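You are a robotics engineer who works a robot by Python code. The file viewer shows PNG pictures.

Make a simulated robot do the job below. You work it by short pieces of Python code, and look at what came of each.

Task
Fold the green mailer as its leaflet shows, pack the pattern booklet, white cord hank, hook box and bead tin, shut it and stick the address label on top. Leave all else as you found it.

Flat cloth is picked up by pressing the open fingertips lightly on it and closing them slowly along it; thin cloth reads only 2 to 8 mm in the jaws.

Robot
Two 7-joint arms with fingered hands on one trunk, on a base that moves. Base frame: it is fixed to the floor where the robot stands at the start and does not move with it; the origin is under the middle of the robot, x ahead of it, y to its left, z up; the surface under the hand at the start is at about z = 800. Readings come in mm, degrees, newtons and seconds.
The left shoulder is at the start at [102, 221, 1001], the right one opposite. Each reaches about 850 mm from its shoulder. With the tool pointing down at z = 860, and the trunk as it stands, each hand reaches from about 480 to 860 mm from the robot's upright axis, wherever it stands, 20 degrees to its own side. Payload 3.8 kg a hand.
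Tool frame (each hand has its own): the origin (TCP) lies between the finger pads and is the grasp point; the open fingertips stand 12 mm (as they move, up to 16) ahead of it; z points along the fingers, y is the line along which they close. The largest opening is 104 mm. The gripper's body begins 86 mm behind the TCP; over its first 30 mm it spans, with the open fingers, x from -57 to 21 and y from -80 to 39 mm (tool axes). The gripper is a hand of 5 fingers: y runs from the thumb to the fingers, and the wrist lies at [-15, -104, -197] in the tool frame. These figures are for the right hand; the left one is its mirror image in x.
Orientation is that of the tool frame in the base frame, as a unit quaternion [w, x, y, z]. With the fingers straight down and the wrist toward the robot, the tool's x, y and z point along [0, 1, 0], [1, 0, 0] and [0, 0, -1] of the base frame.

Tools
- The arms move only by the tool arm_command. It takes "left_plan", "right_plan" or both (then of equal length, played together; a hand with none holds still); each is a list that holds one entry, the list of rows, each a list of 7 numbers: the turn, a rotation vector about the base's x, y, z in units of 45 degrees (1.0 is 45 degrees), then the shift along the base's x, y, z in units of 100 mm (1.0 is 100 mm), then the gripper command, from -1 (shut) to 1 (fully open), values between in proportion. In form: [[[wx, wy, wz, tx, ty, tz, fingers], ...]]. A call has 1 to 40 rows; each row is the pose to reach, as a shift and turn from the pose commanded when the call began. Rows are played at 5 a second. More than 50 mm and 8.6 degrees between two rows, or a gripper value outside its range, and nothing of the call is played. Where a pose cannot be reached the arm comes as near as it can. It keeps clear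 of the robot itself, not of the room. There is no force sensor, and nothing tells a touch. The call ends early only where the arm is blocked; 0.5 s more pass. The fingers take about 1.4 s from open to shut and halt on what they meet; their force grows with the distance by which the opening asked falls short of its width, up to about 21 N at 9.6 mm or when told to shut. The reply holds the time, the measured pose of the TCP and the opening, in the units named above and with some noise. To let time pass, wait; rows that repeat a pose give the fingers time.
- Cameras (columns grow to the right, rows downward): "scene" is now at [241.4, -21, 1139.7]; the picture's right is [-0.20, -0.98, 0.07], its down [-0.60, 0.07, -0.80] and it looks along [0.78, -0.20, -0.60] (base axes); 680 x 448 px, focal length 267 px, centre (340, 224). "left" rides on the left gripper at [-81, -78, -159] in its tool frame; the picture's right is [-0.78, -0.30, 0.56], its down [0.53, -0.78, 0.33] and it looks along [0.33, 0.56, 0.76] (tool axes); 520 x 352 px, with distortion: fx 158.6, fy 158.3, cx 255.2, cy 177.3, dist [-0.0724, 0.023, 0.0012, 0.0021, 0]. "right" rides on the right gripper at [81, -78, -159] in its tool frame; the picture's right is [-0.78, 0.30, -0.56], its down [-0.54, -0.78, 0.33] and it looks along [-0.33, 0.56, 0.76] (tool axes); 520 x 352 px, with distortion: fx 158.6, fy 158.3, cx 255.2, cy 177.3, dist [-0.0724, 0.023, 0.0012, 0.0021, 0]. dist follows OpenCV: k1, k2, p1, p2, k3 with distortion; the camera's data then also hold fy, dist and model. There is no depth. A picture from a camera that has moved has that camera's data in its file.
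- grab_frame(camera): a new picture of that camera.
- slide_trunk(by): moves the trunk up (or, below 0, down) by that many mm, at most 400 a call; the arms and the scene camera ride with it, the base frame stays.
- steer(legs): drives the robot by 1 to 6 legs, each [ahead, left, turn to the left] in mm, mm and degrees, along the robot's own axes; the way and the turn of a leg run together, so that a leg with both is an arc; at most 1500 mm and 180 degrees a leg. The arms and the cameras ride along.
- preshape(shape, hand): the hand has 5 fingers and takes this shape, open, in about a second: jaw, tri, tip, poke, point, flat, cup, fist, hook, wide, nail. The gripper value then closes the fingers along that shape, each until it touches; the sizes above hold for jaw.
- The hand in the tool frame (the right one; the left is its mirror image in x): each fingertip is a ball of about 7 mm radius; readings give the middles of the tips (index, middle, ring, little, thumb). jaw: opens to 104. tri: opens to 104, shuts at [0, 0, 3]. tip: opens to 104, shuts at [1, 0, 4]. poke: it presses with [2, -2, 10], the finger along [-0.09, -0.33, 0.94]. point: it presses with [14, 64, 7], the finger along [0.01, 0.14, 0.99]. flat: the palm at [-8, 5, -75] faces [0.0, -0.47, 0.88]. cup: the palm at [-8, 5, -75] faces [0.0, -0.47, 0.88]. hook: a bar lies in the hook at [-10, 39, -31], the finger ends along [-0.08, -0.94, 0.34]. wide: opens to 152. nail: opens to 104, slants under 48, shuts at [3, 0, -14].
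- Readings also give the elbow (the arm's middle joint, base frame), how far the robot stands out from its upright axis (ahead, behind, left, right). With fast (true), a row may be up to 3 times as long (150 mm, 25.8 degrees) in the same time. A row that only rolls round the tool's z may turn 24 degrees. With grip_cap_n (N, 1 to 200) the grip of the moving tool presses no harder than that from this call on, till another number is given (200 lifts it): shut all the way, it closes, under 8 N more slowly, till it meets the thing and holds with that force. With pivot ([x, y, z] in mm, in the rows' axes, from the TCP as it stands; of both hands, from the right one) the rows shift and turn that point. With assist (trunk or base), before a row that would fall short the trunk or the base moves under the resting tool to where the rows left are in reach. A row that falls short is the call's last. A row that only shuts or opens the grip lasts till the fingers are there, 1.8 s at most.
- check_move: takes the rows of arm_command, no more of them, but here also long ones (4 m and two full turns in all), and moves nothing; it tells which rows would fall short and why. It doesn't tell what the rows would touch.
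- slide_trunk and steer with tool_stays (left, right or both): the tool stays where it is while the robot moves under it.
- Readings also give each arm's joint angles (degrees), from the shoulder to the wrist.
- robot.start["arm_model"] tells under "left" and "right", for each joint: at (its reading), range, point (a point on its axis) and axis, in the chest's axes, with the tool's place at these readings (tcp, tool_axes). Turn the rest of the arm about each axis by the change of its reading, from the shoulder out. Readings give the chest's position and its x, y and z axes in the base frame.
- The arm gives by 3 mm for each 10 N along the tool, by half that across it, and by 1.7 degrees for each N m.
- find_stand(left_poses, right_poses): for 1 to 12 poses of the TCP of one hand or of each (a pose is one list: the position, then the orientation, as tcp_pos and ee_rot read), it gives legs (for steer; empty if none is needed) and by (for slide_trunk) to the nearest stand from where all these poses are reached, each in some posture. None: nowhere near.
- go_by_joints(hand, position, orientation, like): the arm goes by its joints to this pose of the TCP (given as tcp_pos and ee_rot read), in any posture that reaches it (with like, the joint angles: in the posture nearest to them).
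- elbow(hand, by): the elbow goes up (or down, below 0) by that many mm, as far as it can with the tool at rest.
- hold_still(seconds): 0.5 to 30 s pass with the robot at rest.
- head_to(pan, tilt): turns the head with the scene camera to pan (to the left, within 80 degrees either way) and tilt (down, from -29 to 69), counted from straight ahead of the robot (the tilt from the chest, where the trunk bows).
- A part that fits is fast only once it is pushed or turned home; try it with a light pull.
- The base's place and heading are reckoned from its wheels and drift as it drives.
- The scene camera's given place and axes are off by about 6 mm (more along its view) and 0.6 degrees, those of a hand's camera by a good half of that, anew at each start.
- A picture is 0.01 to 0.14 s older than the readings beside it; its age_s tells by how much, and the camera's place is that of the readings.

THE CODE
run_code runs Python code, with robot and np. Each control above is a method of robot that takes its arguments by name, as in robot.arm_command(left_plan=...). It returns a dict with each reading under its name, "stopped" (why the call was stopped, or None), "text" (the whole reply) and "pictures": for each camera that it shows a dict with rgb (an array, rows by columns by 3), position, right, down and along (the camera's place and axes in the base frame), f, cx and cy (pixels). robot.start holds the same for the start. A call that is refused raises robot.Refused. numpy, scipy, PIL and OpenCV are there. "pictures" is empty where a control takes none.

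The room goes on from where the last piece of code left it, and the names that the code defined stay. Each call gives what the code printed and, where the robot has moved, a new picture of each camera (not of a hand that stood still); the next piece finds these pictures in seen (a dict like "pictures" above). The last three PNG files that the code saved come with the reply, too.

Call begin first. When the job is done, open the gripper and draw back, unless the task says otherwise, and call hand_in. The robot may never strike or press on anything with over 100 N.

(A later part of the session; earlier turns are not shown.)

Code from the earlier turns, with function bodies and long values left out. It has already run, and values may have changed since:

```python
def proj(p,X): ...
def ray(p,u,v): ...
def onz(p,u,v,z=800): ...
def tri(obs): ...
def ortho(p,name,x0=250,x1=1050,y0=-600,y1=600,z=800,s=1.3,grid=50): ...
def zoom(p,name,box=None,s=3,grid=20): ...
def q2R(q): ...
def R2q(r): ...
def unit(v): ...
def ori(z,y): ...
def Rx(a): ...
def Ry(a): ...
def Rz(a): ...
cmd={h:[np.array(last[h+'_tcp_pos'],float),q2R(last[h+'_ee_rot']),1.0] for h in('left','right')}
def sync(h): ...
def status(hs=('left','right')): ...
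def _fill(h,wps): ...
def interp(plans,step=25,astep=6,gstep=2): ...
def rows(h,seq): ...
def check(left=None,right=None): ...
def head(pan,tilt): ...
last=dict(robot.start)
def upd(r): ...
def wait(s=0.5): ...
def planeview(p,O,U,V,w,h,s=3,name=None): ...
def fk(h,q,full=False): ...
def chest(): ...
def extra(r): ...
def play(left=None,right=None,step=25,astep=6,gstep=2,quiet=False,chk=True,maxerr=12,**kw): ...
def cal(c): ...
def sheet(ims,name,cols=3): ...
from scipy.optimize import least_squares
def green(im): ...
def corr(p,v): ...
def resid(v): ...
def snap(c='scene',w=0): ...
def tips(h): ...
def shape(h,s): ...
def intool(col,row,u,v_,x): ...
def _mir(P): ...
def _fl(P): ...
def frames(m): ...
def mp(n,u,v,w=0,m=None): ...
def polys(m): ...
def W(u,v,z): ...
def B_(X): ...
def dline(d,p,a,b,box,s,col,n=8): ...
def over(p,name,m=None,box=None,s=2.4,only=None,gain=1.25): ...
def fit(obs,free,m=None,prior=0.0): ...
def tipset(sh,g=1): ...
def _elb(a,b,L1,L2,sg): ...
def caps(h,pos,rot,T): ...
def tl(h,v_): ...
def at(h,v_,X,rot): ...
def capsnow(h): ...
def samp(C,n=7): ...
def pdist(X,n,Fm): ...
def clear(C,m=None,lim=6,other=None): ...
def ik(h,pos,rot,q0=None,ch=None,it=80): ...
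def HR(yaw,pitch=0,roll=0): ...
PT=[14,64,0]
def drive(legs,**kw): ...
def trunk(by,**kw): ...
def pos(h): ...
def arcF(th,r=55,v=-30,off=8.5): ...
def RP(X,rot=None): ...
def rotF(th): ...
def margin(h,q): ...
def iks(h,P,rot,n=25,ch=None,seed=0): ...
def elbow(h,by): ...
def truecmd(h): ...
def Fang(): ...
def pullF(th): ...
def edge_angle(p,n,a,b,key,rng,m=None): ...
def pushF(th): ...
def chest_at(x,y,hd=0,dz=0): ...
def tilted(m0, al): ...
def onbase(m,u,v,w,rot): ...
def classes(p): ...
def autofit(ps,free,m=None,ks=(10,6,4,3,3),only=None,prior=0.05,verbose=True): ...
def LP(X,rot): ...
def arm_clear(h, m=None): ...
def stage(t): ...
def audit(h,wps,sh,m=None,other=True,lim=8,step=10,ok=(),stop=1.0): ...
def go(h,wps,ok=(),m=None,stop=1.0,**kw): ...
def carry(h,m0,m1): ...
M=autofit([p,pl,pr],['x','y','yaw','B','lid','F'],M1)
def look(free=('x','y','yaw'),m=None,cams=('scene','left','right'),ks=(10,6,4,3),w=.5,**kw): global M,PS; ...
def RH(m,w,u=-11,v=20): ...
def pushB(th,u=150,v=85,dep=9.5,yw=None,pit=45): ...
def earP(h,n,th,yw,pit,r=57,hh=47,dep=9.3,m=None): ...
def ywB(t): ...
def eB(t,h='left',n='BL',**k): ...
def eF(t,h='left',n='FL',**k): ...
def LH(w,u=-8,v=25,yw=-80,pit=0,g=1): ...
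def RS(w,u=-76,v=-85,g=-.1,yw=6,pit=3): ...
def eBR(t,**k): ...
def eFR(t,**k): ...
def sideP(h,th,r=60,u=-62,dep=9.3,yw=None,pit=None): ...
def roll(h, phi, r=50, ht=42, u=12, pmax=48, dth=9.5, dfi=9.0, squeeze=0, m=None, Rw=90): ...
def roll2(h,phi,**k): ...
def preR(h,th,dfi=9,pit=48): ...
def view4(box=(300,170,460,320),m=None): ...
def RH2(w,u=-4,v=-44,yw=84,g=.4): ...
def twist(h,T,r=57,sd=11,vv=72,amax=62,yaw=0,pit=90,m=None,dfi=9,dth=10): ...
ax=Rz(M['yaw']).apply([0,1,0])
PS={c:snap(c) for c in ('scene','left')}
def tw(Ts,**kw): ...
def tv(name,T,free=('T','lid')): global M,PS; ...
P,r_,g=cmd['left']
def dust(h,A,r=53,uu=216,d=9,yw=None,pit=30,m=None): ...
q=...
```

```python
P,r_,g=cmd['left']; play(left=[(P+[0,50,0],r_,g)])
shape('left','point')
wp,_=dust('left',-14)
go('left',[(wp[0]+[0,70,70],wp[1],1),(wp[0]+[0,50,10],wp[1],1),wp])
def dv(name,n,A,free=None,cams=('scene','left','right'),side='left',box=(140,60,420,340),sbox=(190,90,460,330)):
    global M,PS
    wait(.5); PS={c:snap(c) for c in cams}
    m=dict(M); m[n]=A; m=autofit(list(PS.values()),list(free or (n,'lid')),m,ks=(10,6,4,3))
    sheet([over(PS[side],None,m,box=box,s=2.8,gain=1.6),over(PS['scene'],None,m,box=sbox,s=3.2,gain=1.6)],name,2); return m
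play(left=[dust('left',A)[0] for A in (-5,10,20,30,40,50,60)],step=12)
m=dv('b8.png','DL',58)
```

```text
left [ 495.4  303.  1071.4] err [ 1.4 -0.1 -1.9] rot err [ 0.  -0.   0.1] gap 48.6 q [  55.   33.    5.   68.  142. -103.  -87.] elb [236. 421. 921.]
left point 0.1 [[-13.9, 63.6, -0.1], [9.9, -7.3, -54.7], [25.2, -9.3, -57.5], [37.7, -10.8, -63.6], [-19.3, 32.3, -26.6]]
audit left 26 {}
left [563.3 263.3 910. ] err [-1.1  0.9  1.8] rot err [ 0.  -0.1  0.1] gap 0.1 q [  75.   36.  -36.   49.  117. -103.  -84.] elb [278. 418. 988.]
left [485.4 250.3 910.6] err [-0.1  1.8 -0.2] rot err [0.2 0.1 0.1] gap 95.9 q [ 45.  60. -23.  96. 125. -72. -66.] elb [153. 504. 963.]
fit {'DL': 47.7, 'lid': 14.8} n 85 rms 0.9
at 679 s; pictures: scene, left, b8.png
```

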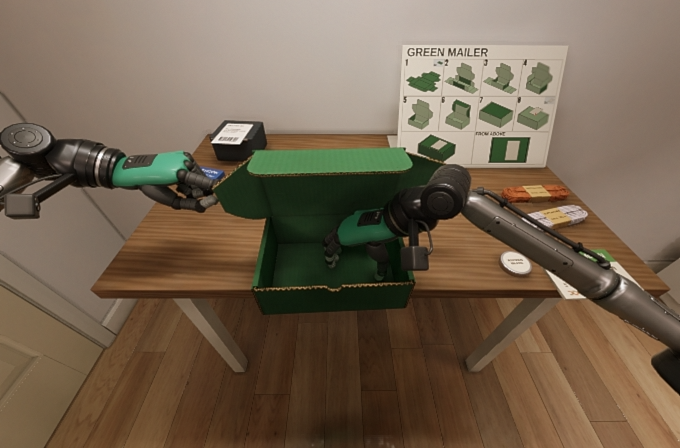

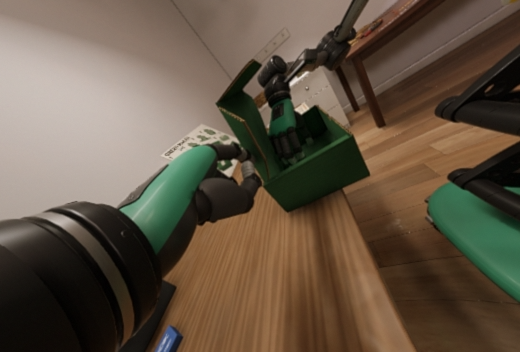

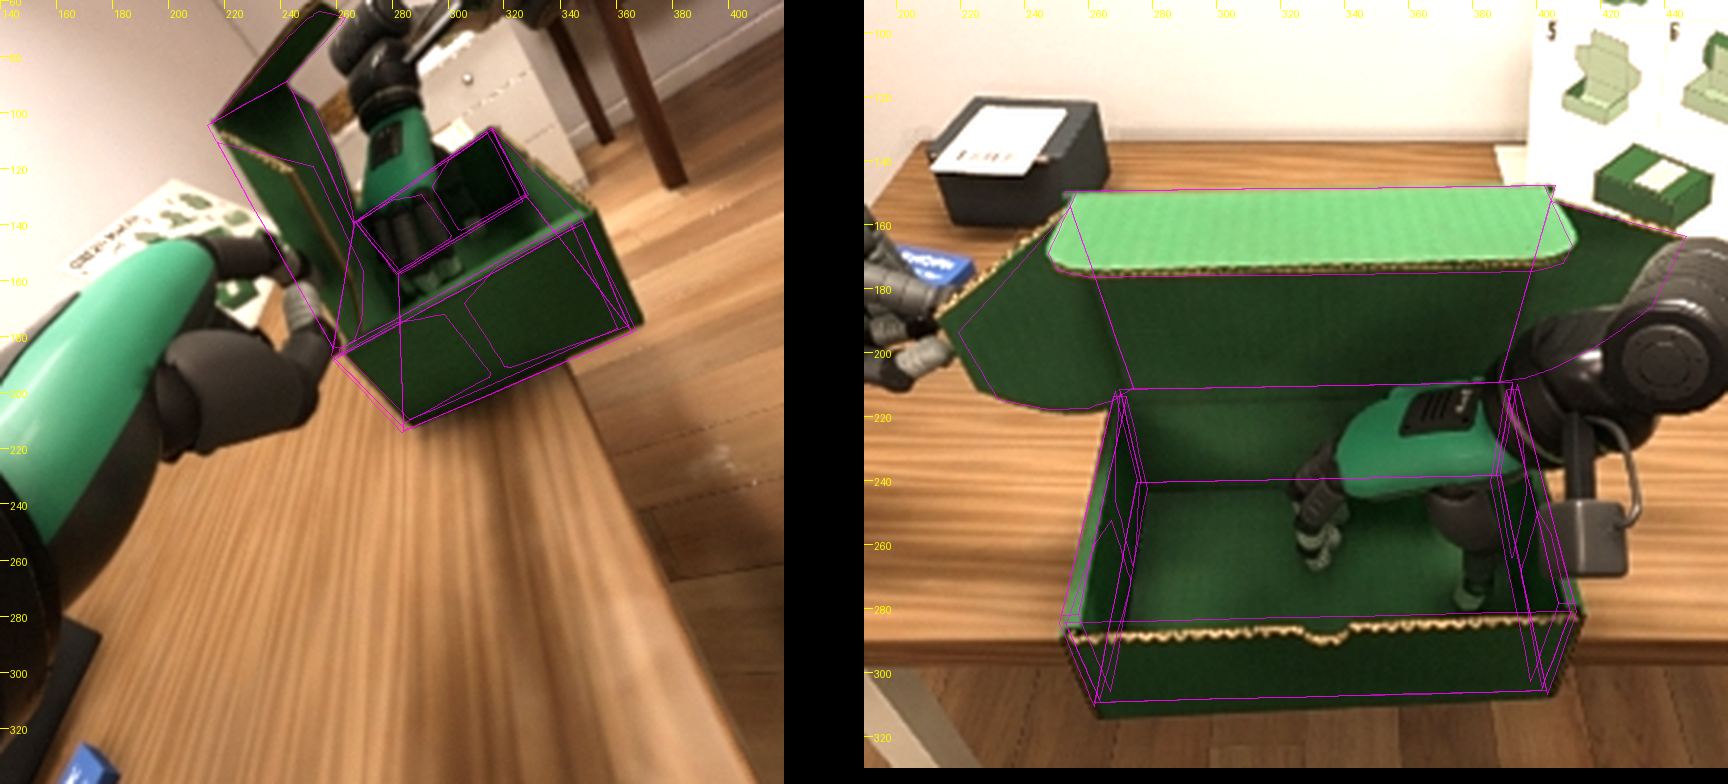

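```python
m['DL']=42
m=autofit(list(PS.values()),['x','y','yaw','lid','DL','T'],m,ks=(10,8,6,4,3))
sheet([over(PS['left'],None,m,box=(180,50,400,230),s=4,gain=1.6),over(PS['scene'],None,m,box=(190,120,460,330),s=3.4,gain=1.6)],'b9.png',2)
status(); print(clear(capsnow('left'),m,15),clear(capsnow('right'),m,15),arm_clear('right',m))
A_,t_=frames(m)['DL']; print(A_.T@(tips('left')[0]-t_))
```

```text
fit {'x': 442.4, 'y': 47.4, 'yaw': 3.5, 'lid': 13.3, 'DL': 37.7, 'T': 61.4} n 117 rms 0.76
left [485.5 250.  910.5] err [ 0.   1.5 -0.3] rot err [0.1 0.2 0.1] gap 95.9 q [ 45.  60. -23.  96. 125. -73. -66.] elb [153. 502. 961.]
right [443.8   5.7 814.1] err [0.4 3.1 4.6] rot err [ 0.6 -0.5  0.3] gap 72.8 q [ 60.  41. -54. 114.  71. -69. -13.] elb [ 234. -361.  932.]
{'DL': ('index2', 0.4)} {'base': ('thumb2', -0.4), 'B': ('little1', 12.9), 'R2': ('thumb1', 14.8), 'lid': ('palm', 12.5), 'table': ('thumb2', 1.9)} {'lid': ('wristhouse', 33.0), 'DR': ('wristhouse', 26.4), 'T': ('wristhouse', 5.2)}
[221.3 148.5  -8.5]
at 679 s; pictures: b9.png
```

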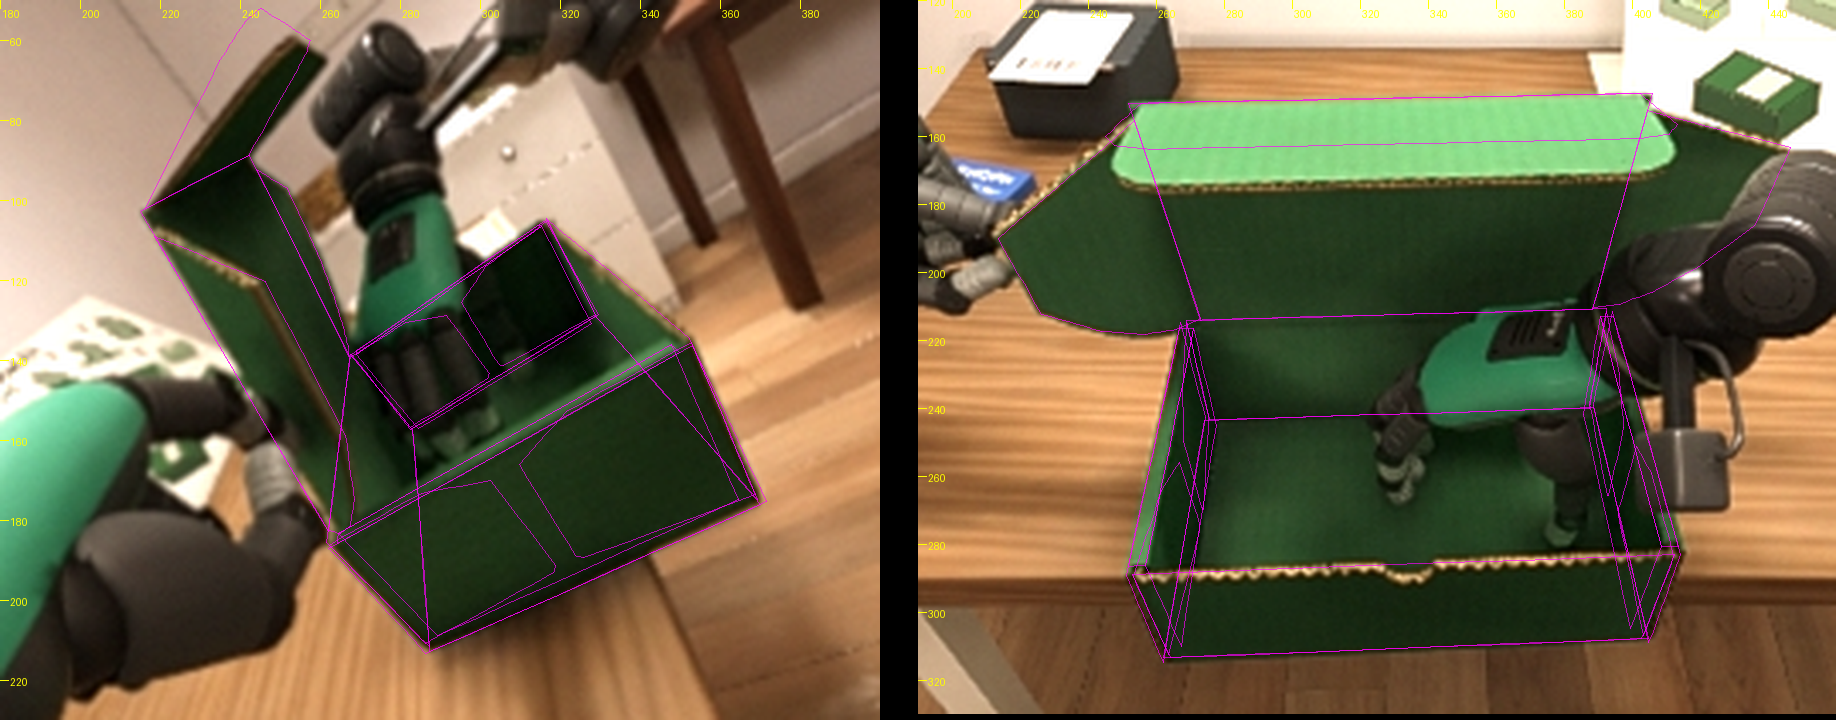

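```python
M.update(x=443,y=47.4,yaw=3.4,lid=11,DL=30,T=73.5)
def dp(h,A,lid,r=57,uu=213,d=9,**k):
    m=dict(M); m['lid']=lid; return dust(h,A,r=r,uu=uu,d=d,m=m,**k)[0]
play(left=[dp('left',22,9,r=42,uu=220,yw=83),dp('left',20,9,yw=86)],step=12)
m=dv('b10.png','DL',30,box=(180,40,420,280))
print(m['lid'],m['DL'])
```

```text
left [501.8 272.7 904. ] err [ 1.2  1.1 -0.3] rot err [-0.1 -0.3 -0.1] gap 0.0 q [ 49.  56. -24.  86. 125. -80. -71.] elb [170. 492. 956.]
fit {'DL': 20.0, 'lid': 7.2} n 107 rms 0.99
7.2 20.0
at 681 s; pictures: scene, left, b10.png
```

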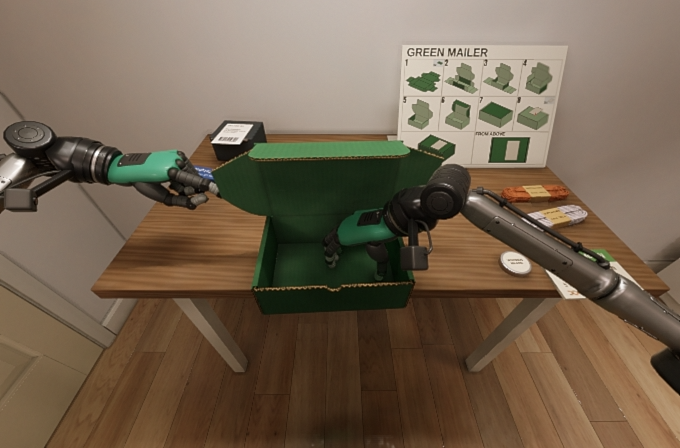

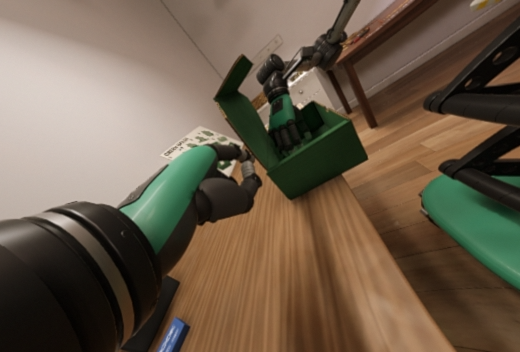

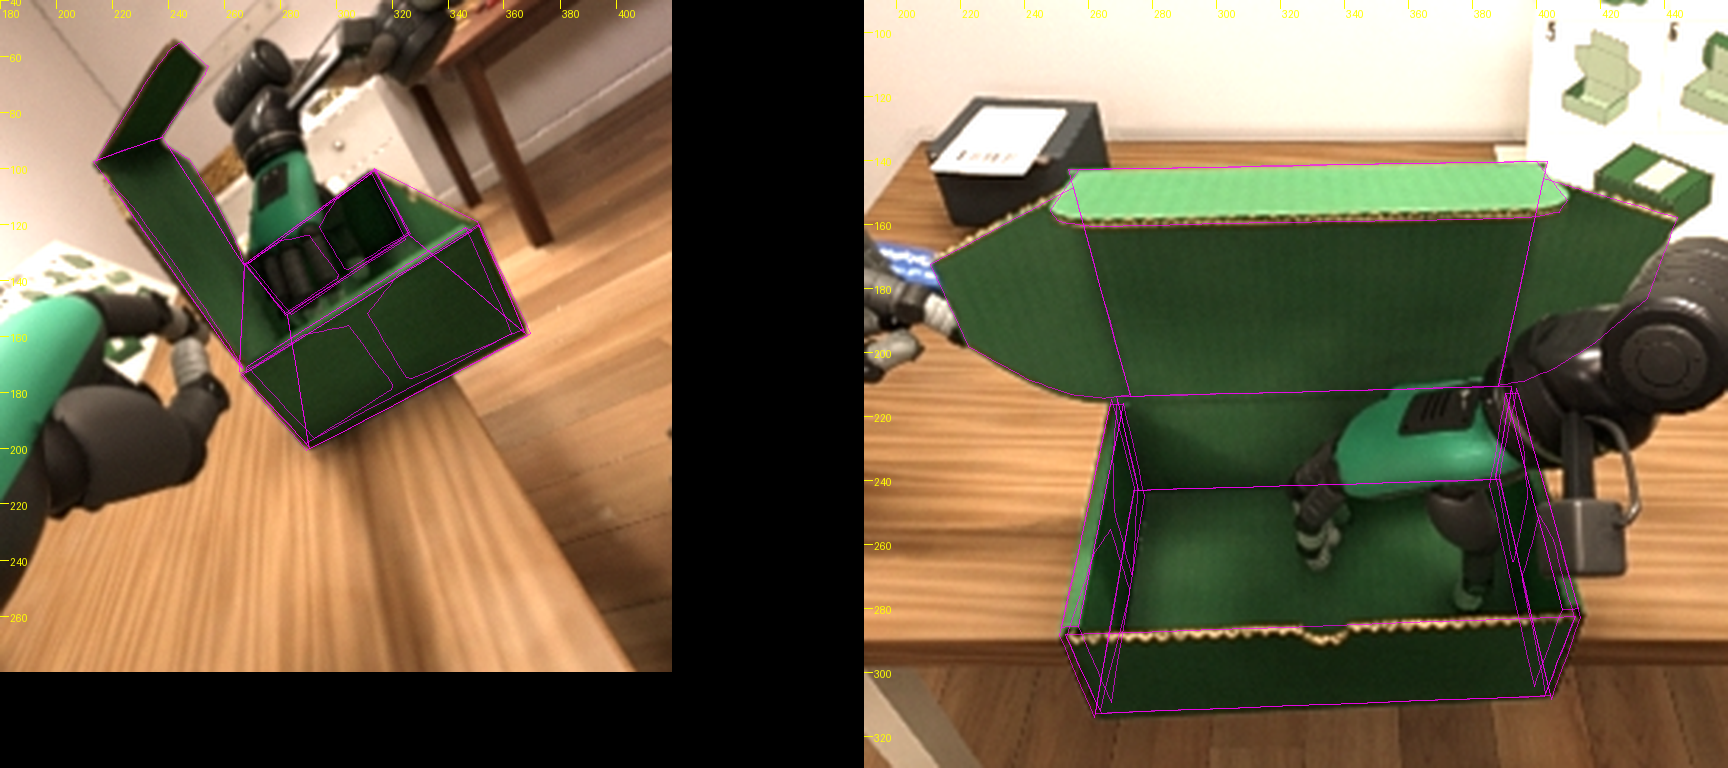

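```python
play(left=[dp('left',A,l) for A,l in ((30,9),(40,10),(50,10),(60,10),(70,9),(80,8))],step=12)
m=dv('b11.png','DL',78,free=('DL','lid','x','y','yaw'),box=(180,40,420,280))
A_,t_=frames(m)['DL']; print(A_.T@(tips('left')[0]-t_))
```

```text
left [450.9 232.6 899.1] err [ 0.8  1.  -0.8] rot err [-0.1  0.2 -0. ] gap 0.0 q [ 27.  71. -15. 112. 129. -55. -63.] elb [101. 529. 989.]
fit {'DL': 78.0, 'lid': 9.5, 'x': 447.5, 'y': 47.7, 'yaw': 3.5} n 110 rms 1.01
[214.4 167.6  -9.2]
at 684 s; pictures: scene, left, b11.png
```

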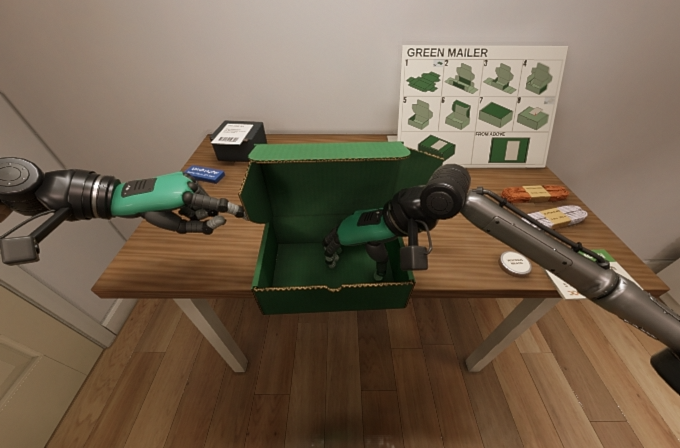

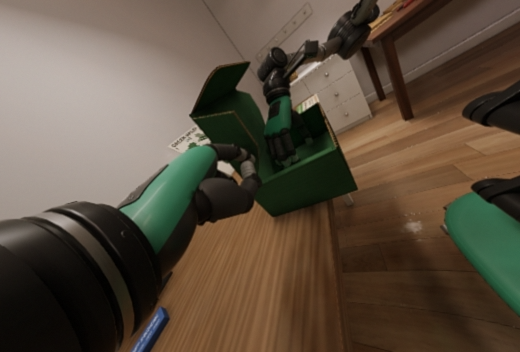

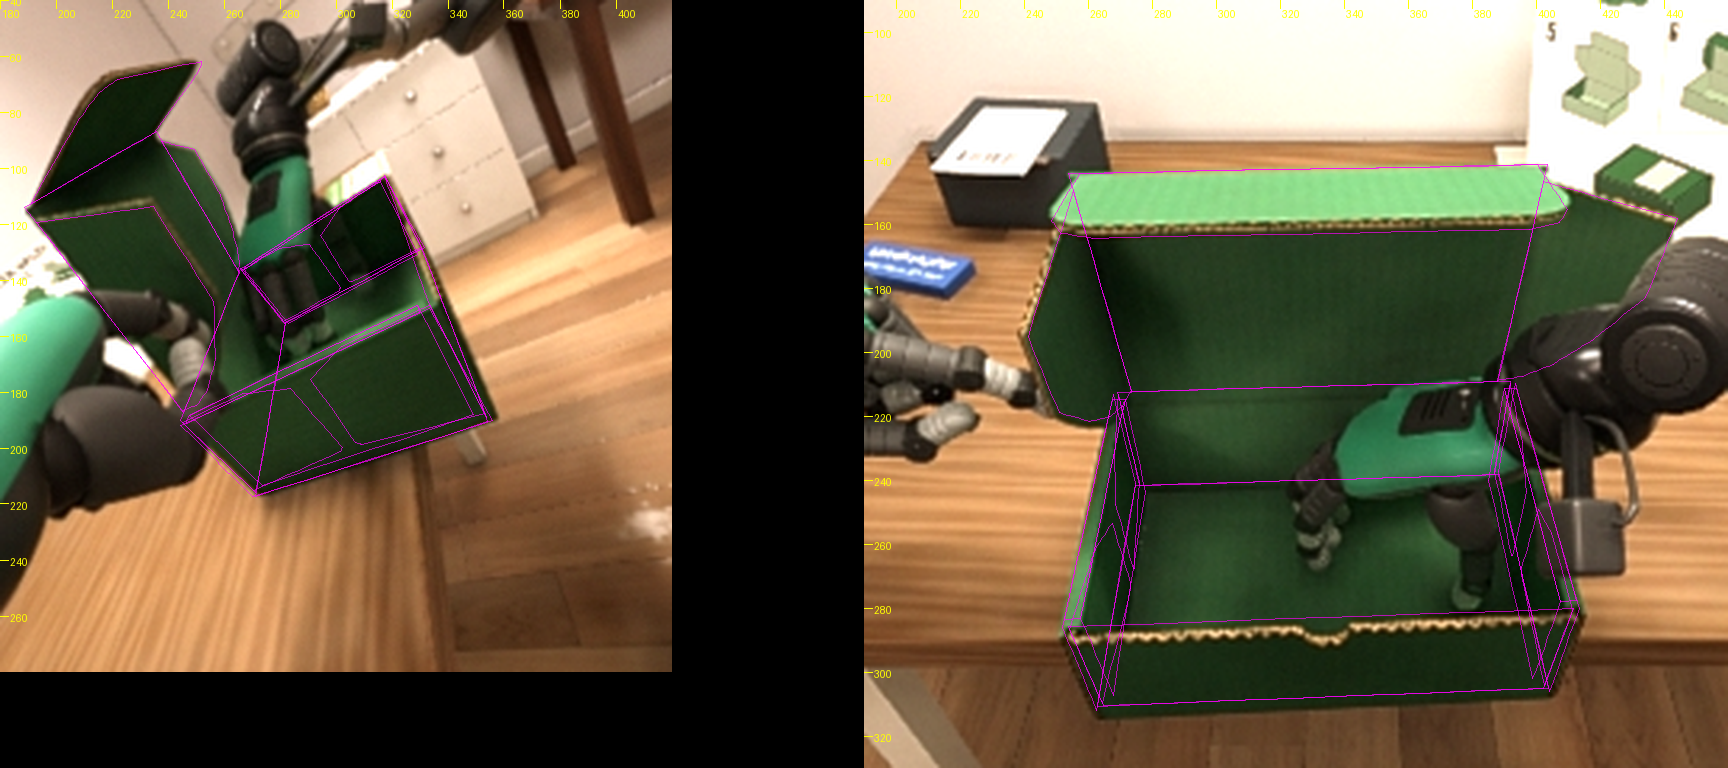

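```python
seq=[dp('left',A,l,r=r,uu=u) for A,l,r,u in ((90,7,55,216),(100,6,54,218),(110,5,53,220))]
play(left=seq,step=12)
m=dv('b12.png','DL',108,free=('DL','lid'),box=(180,40,420,280))
A_,t_=frames(m)['DL']; print(A_.T@(tips('left')[0]-t_))
```

```text
left [444.6 202.1 910.6] err [-0.5  0.4  0.5] rot err [ 0.3  0.3 -0.4] gap 96.0 q [ 23.  80. -16. 124. 122. -35. -48.] elb [  88.  541. 1027.]
fit {'DL': 106.4, 'lid': 2.4} n 108 rms 0.45
[217.7 164.6  -5.3]
at 686 s; pictures: scene, left, b12.png
```

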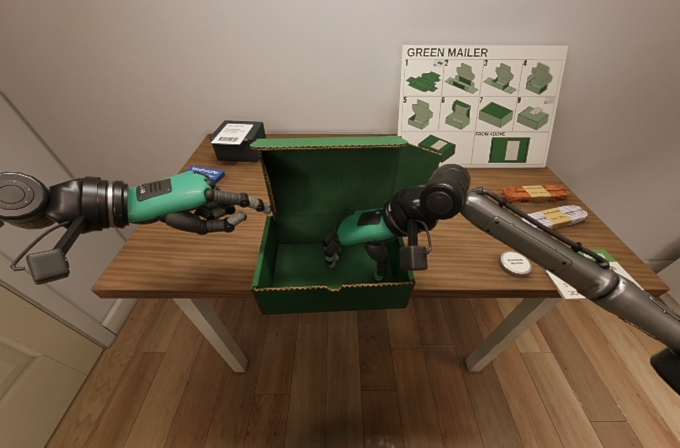

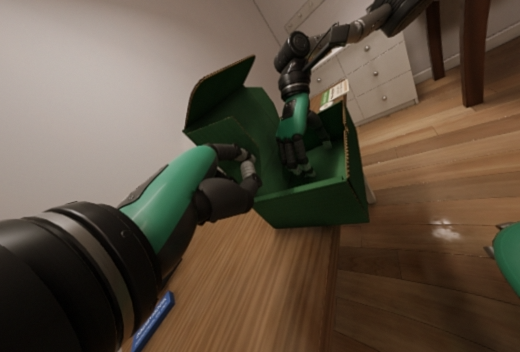

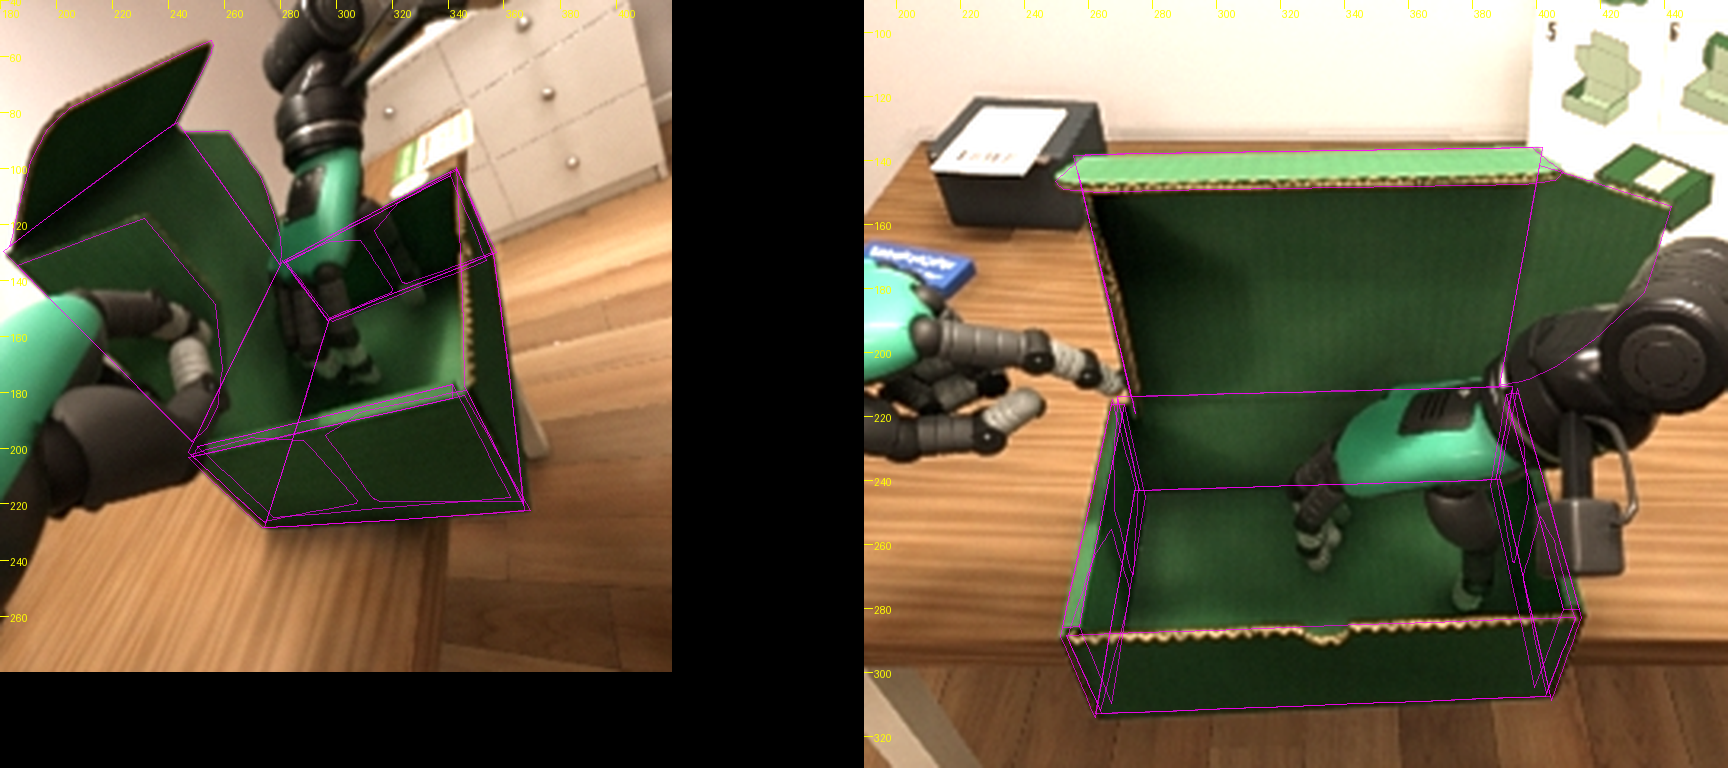

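```python
play(left=[dp('left',A,l,r=r,uu=u) for A,l,r,u in ((120,2,54,219),(128,1,54,219))],step=12)
m=dv('b13.png','DL',124,free=('DL','lid'),box=(180,40,420,280))
A_,t_=frames(m)['DL']; print(A_.T@(tips('left')[0]-t_))
```

```text
left [448.2 184.3 912. ] err [-0.8  0.5 -0.8] rot err [0.  0.1 0. ] gap 96.0 q [ 28.  82. -22. 129. 107. -26. -30.] elb [  90.  540. 1037.]
fit {'DL': 124.0, 'lid': -0.5} n 123 rms 0.65
[215.2 162.7  -7.8]
at 687 s; pictures: scene, left, b13.png
```

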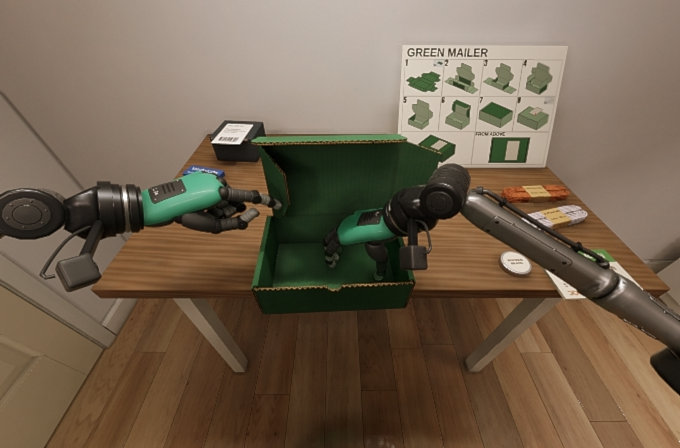

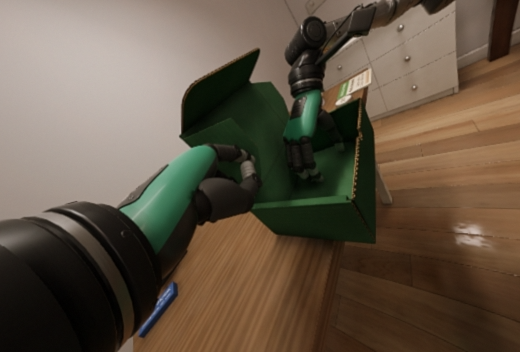

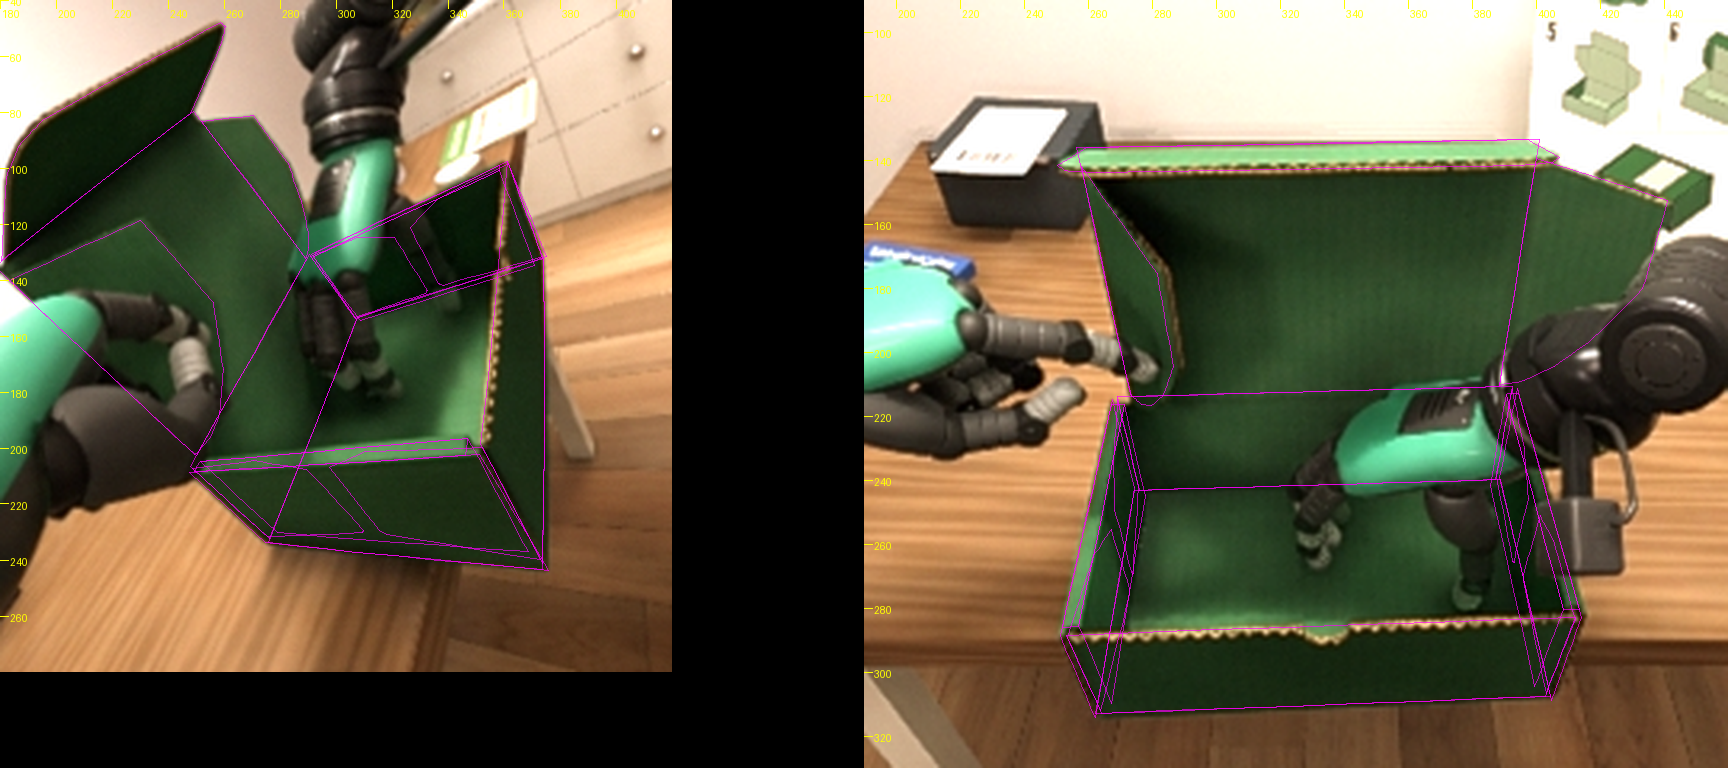

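```python
play(left=[dp('left',A,1,r=54,uu=219,yw=62) for A in (115,100,85,70)],step=12)
m=dv('b14.png','DL',92,free=('DL','lid'),box=(180,40,420,280),sbox=(225,125,315,245))
sheet([over(PS['scene'],None,m,box=(230,130,310,240),s=8,gain=1.7),over(PS['scene'],None,0,box=(230,130,310,240),s=8,gain=1.7)],'b15.png',2)
```

```text
left [451.1 239.4 911.7] err [ 1.   1.3 -1.1] rot err [-0.1 -0.1 -0.3] gap 96.1 q [ 17.  94. -16. 122. 151. -29. -71.] elb [  74.  547. 1095.]
fit {'DL': 92.0, 'lid': 2.6} n 104 rms 0.39
at 690 s; pictures: scene, left, b14.png, b15.png
```

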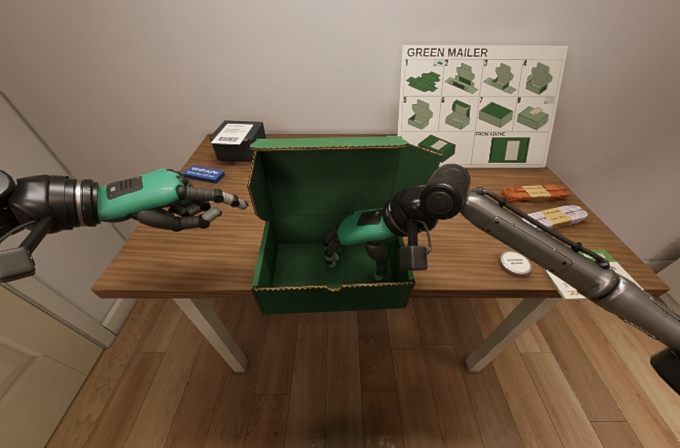

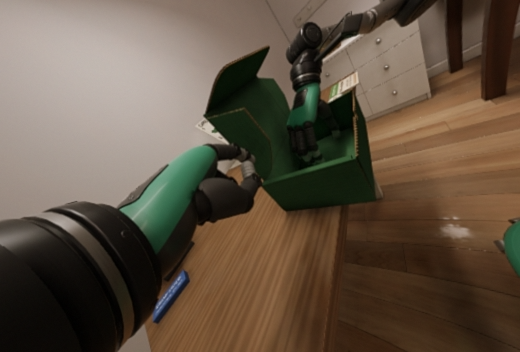

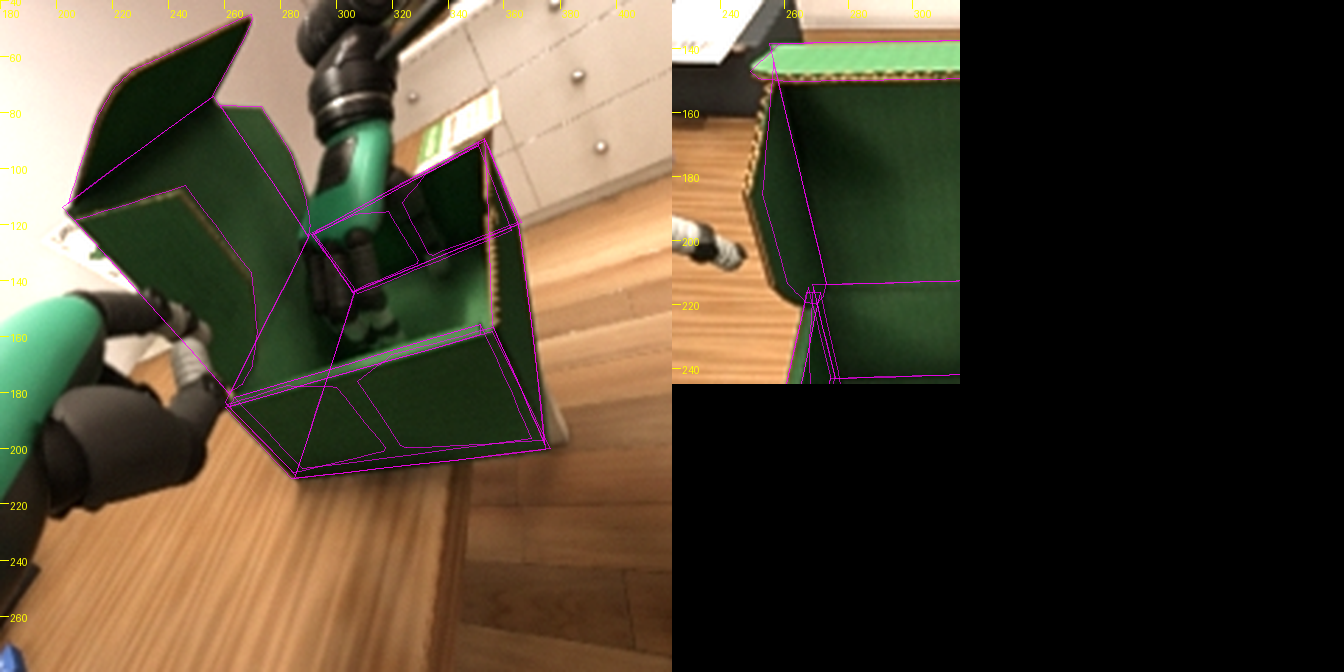

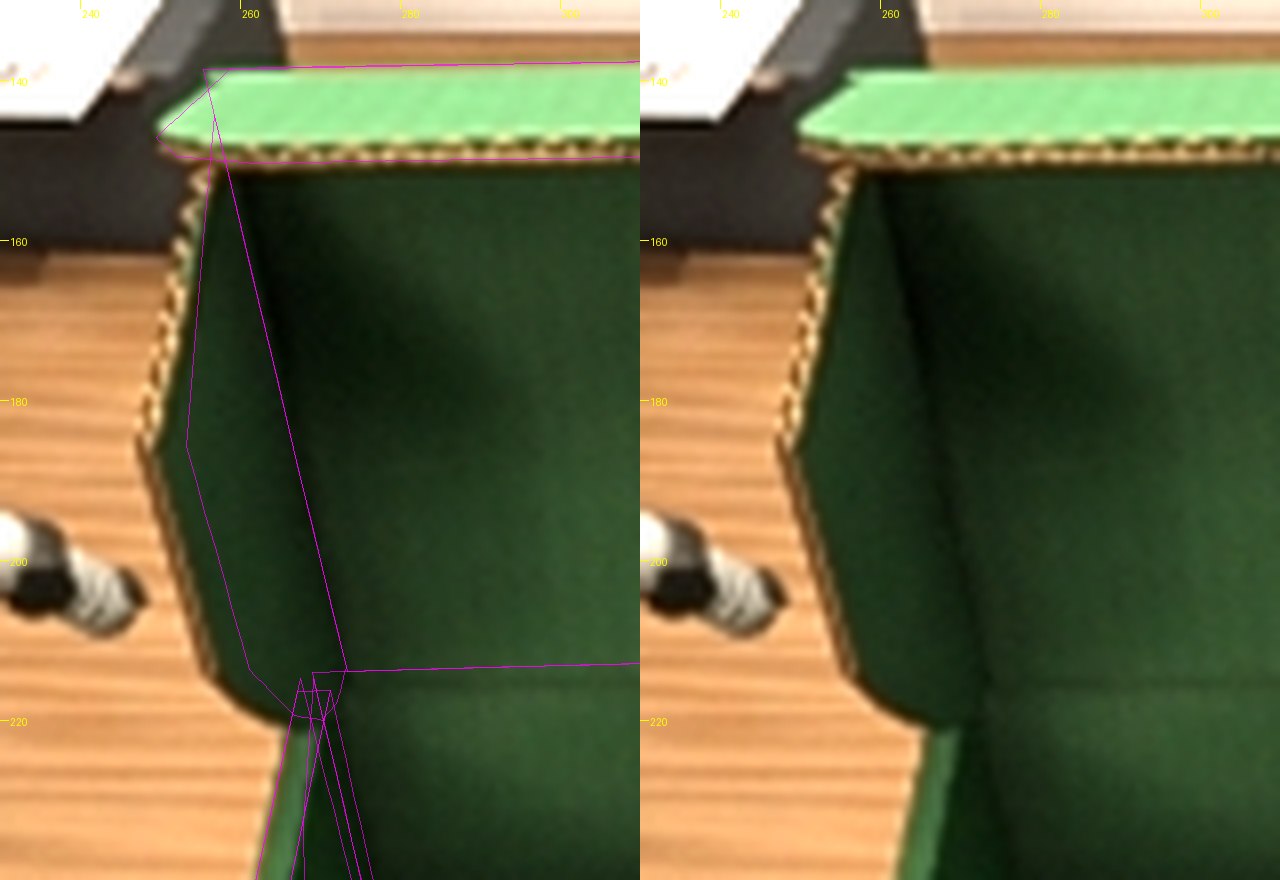

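```python
def ptfit(n,obs,m,free=None):
    free=free or [n]
    def f(x):
        mm=dict(m); mm.update(zip(free,x)); return np.concatenate([proj(p,mp(n,*X,m=mm))-uv for p,X,uv in obs])
    s=least_squares(f,[m[k] for k in free]); print(dict(zip(free,s.x.round(1))),s.fun.round(1)); return s.x
ptfit('DL',[(PS['scene'],(274,177.3,0),(248.5,185.5)),(PS['scene'],(222,177.3,0),(256,214))],m)
for A in (136,):
    wp=dp('left',A,0,r=54,uu=219); mm=dict(M,lid=0,DL=A); print(clear(caps('left',wp[0],wp[1],tipset('point')),mm,15,capsnow('right')))
play(left=[dp('left',A,l,r=54,uu=219,yw=y) for A,l,y in ((85,2,62),(100,2,62),(115,1,60),(128,0,58),(136,-1,56))],step=12)
m=dv('b13.png','DL',134,free=('lid',),box=(180,40,420,280))
sheet([over(PS['scene'],None,m,box=(240,130,320,240),s=8,gain=1.7),over(PS['scene'],None,0,box=(240,130,320,240),s=8,gain=1.7)],'b15.png',2)
m134=m; P134=PS['scene']
play(left=[dp('left',A,1,r=54,uu=219,yw=62) for A in (125,115,100,85,74)],step=12)
m=dv('b14.png','DL',92,free=('lid',),box=(180,40,420,280))
sheet([over(P134,None,m134,box=(240,130,320,240),s=7,gain=1.7),over(PS['scene'],None,m,box=(230,130,310,240),s=7,gain=1.7),over(PS['scene'],None,0,box=(230,130,310,240),s=7,gain=1.7)],'b16.png',3)
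```

```text
{'DL': np.float64(86.2)} [-0.4  0.4  0.5 -0.2]
{'DL': ('index2', 0.9)}
left [451.7 179.3 913.8] err [-2.2  2.3 -0.4] rot err [-0.2 -0.1 -0.1] gap 0.1 q [ 30.  80. -24. 130.  99. -26. -23.] elb [  91.  542. 1028.]
fit {'lid': -0.4} n 124 rms 0.64
left [446.2 236.1 911.7] err [-2.3  1.5 -1.1] rot err [ 0.1 -0.2  0.2] gap 96.3 q [ 20.  95. -18. 123. 151. -28. -72.] elb [  72.  548. 1102.]
fit {'lid': 2.3} n 118 rms 0.61
at 695 s; pictures: scene, left, b15.png, b14.png, b16.png
```

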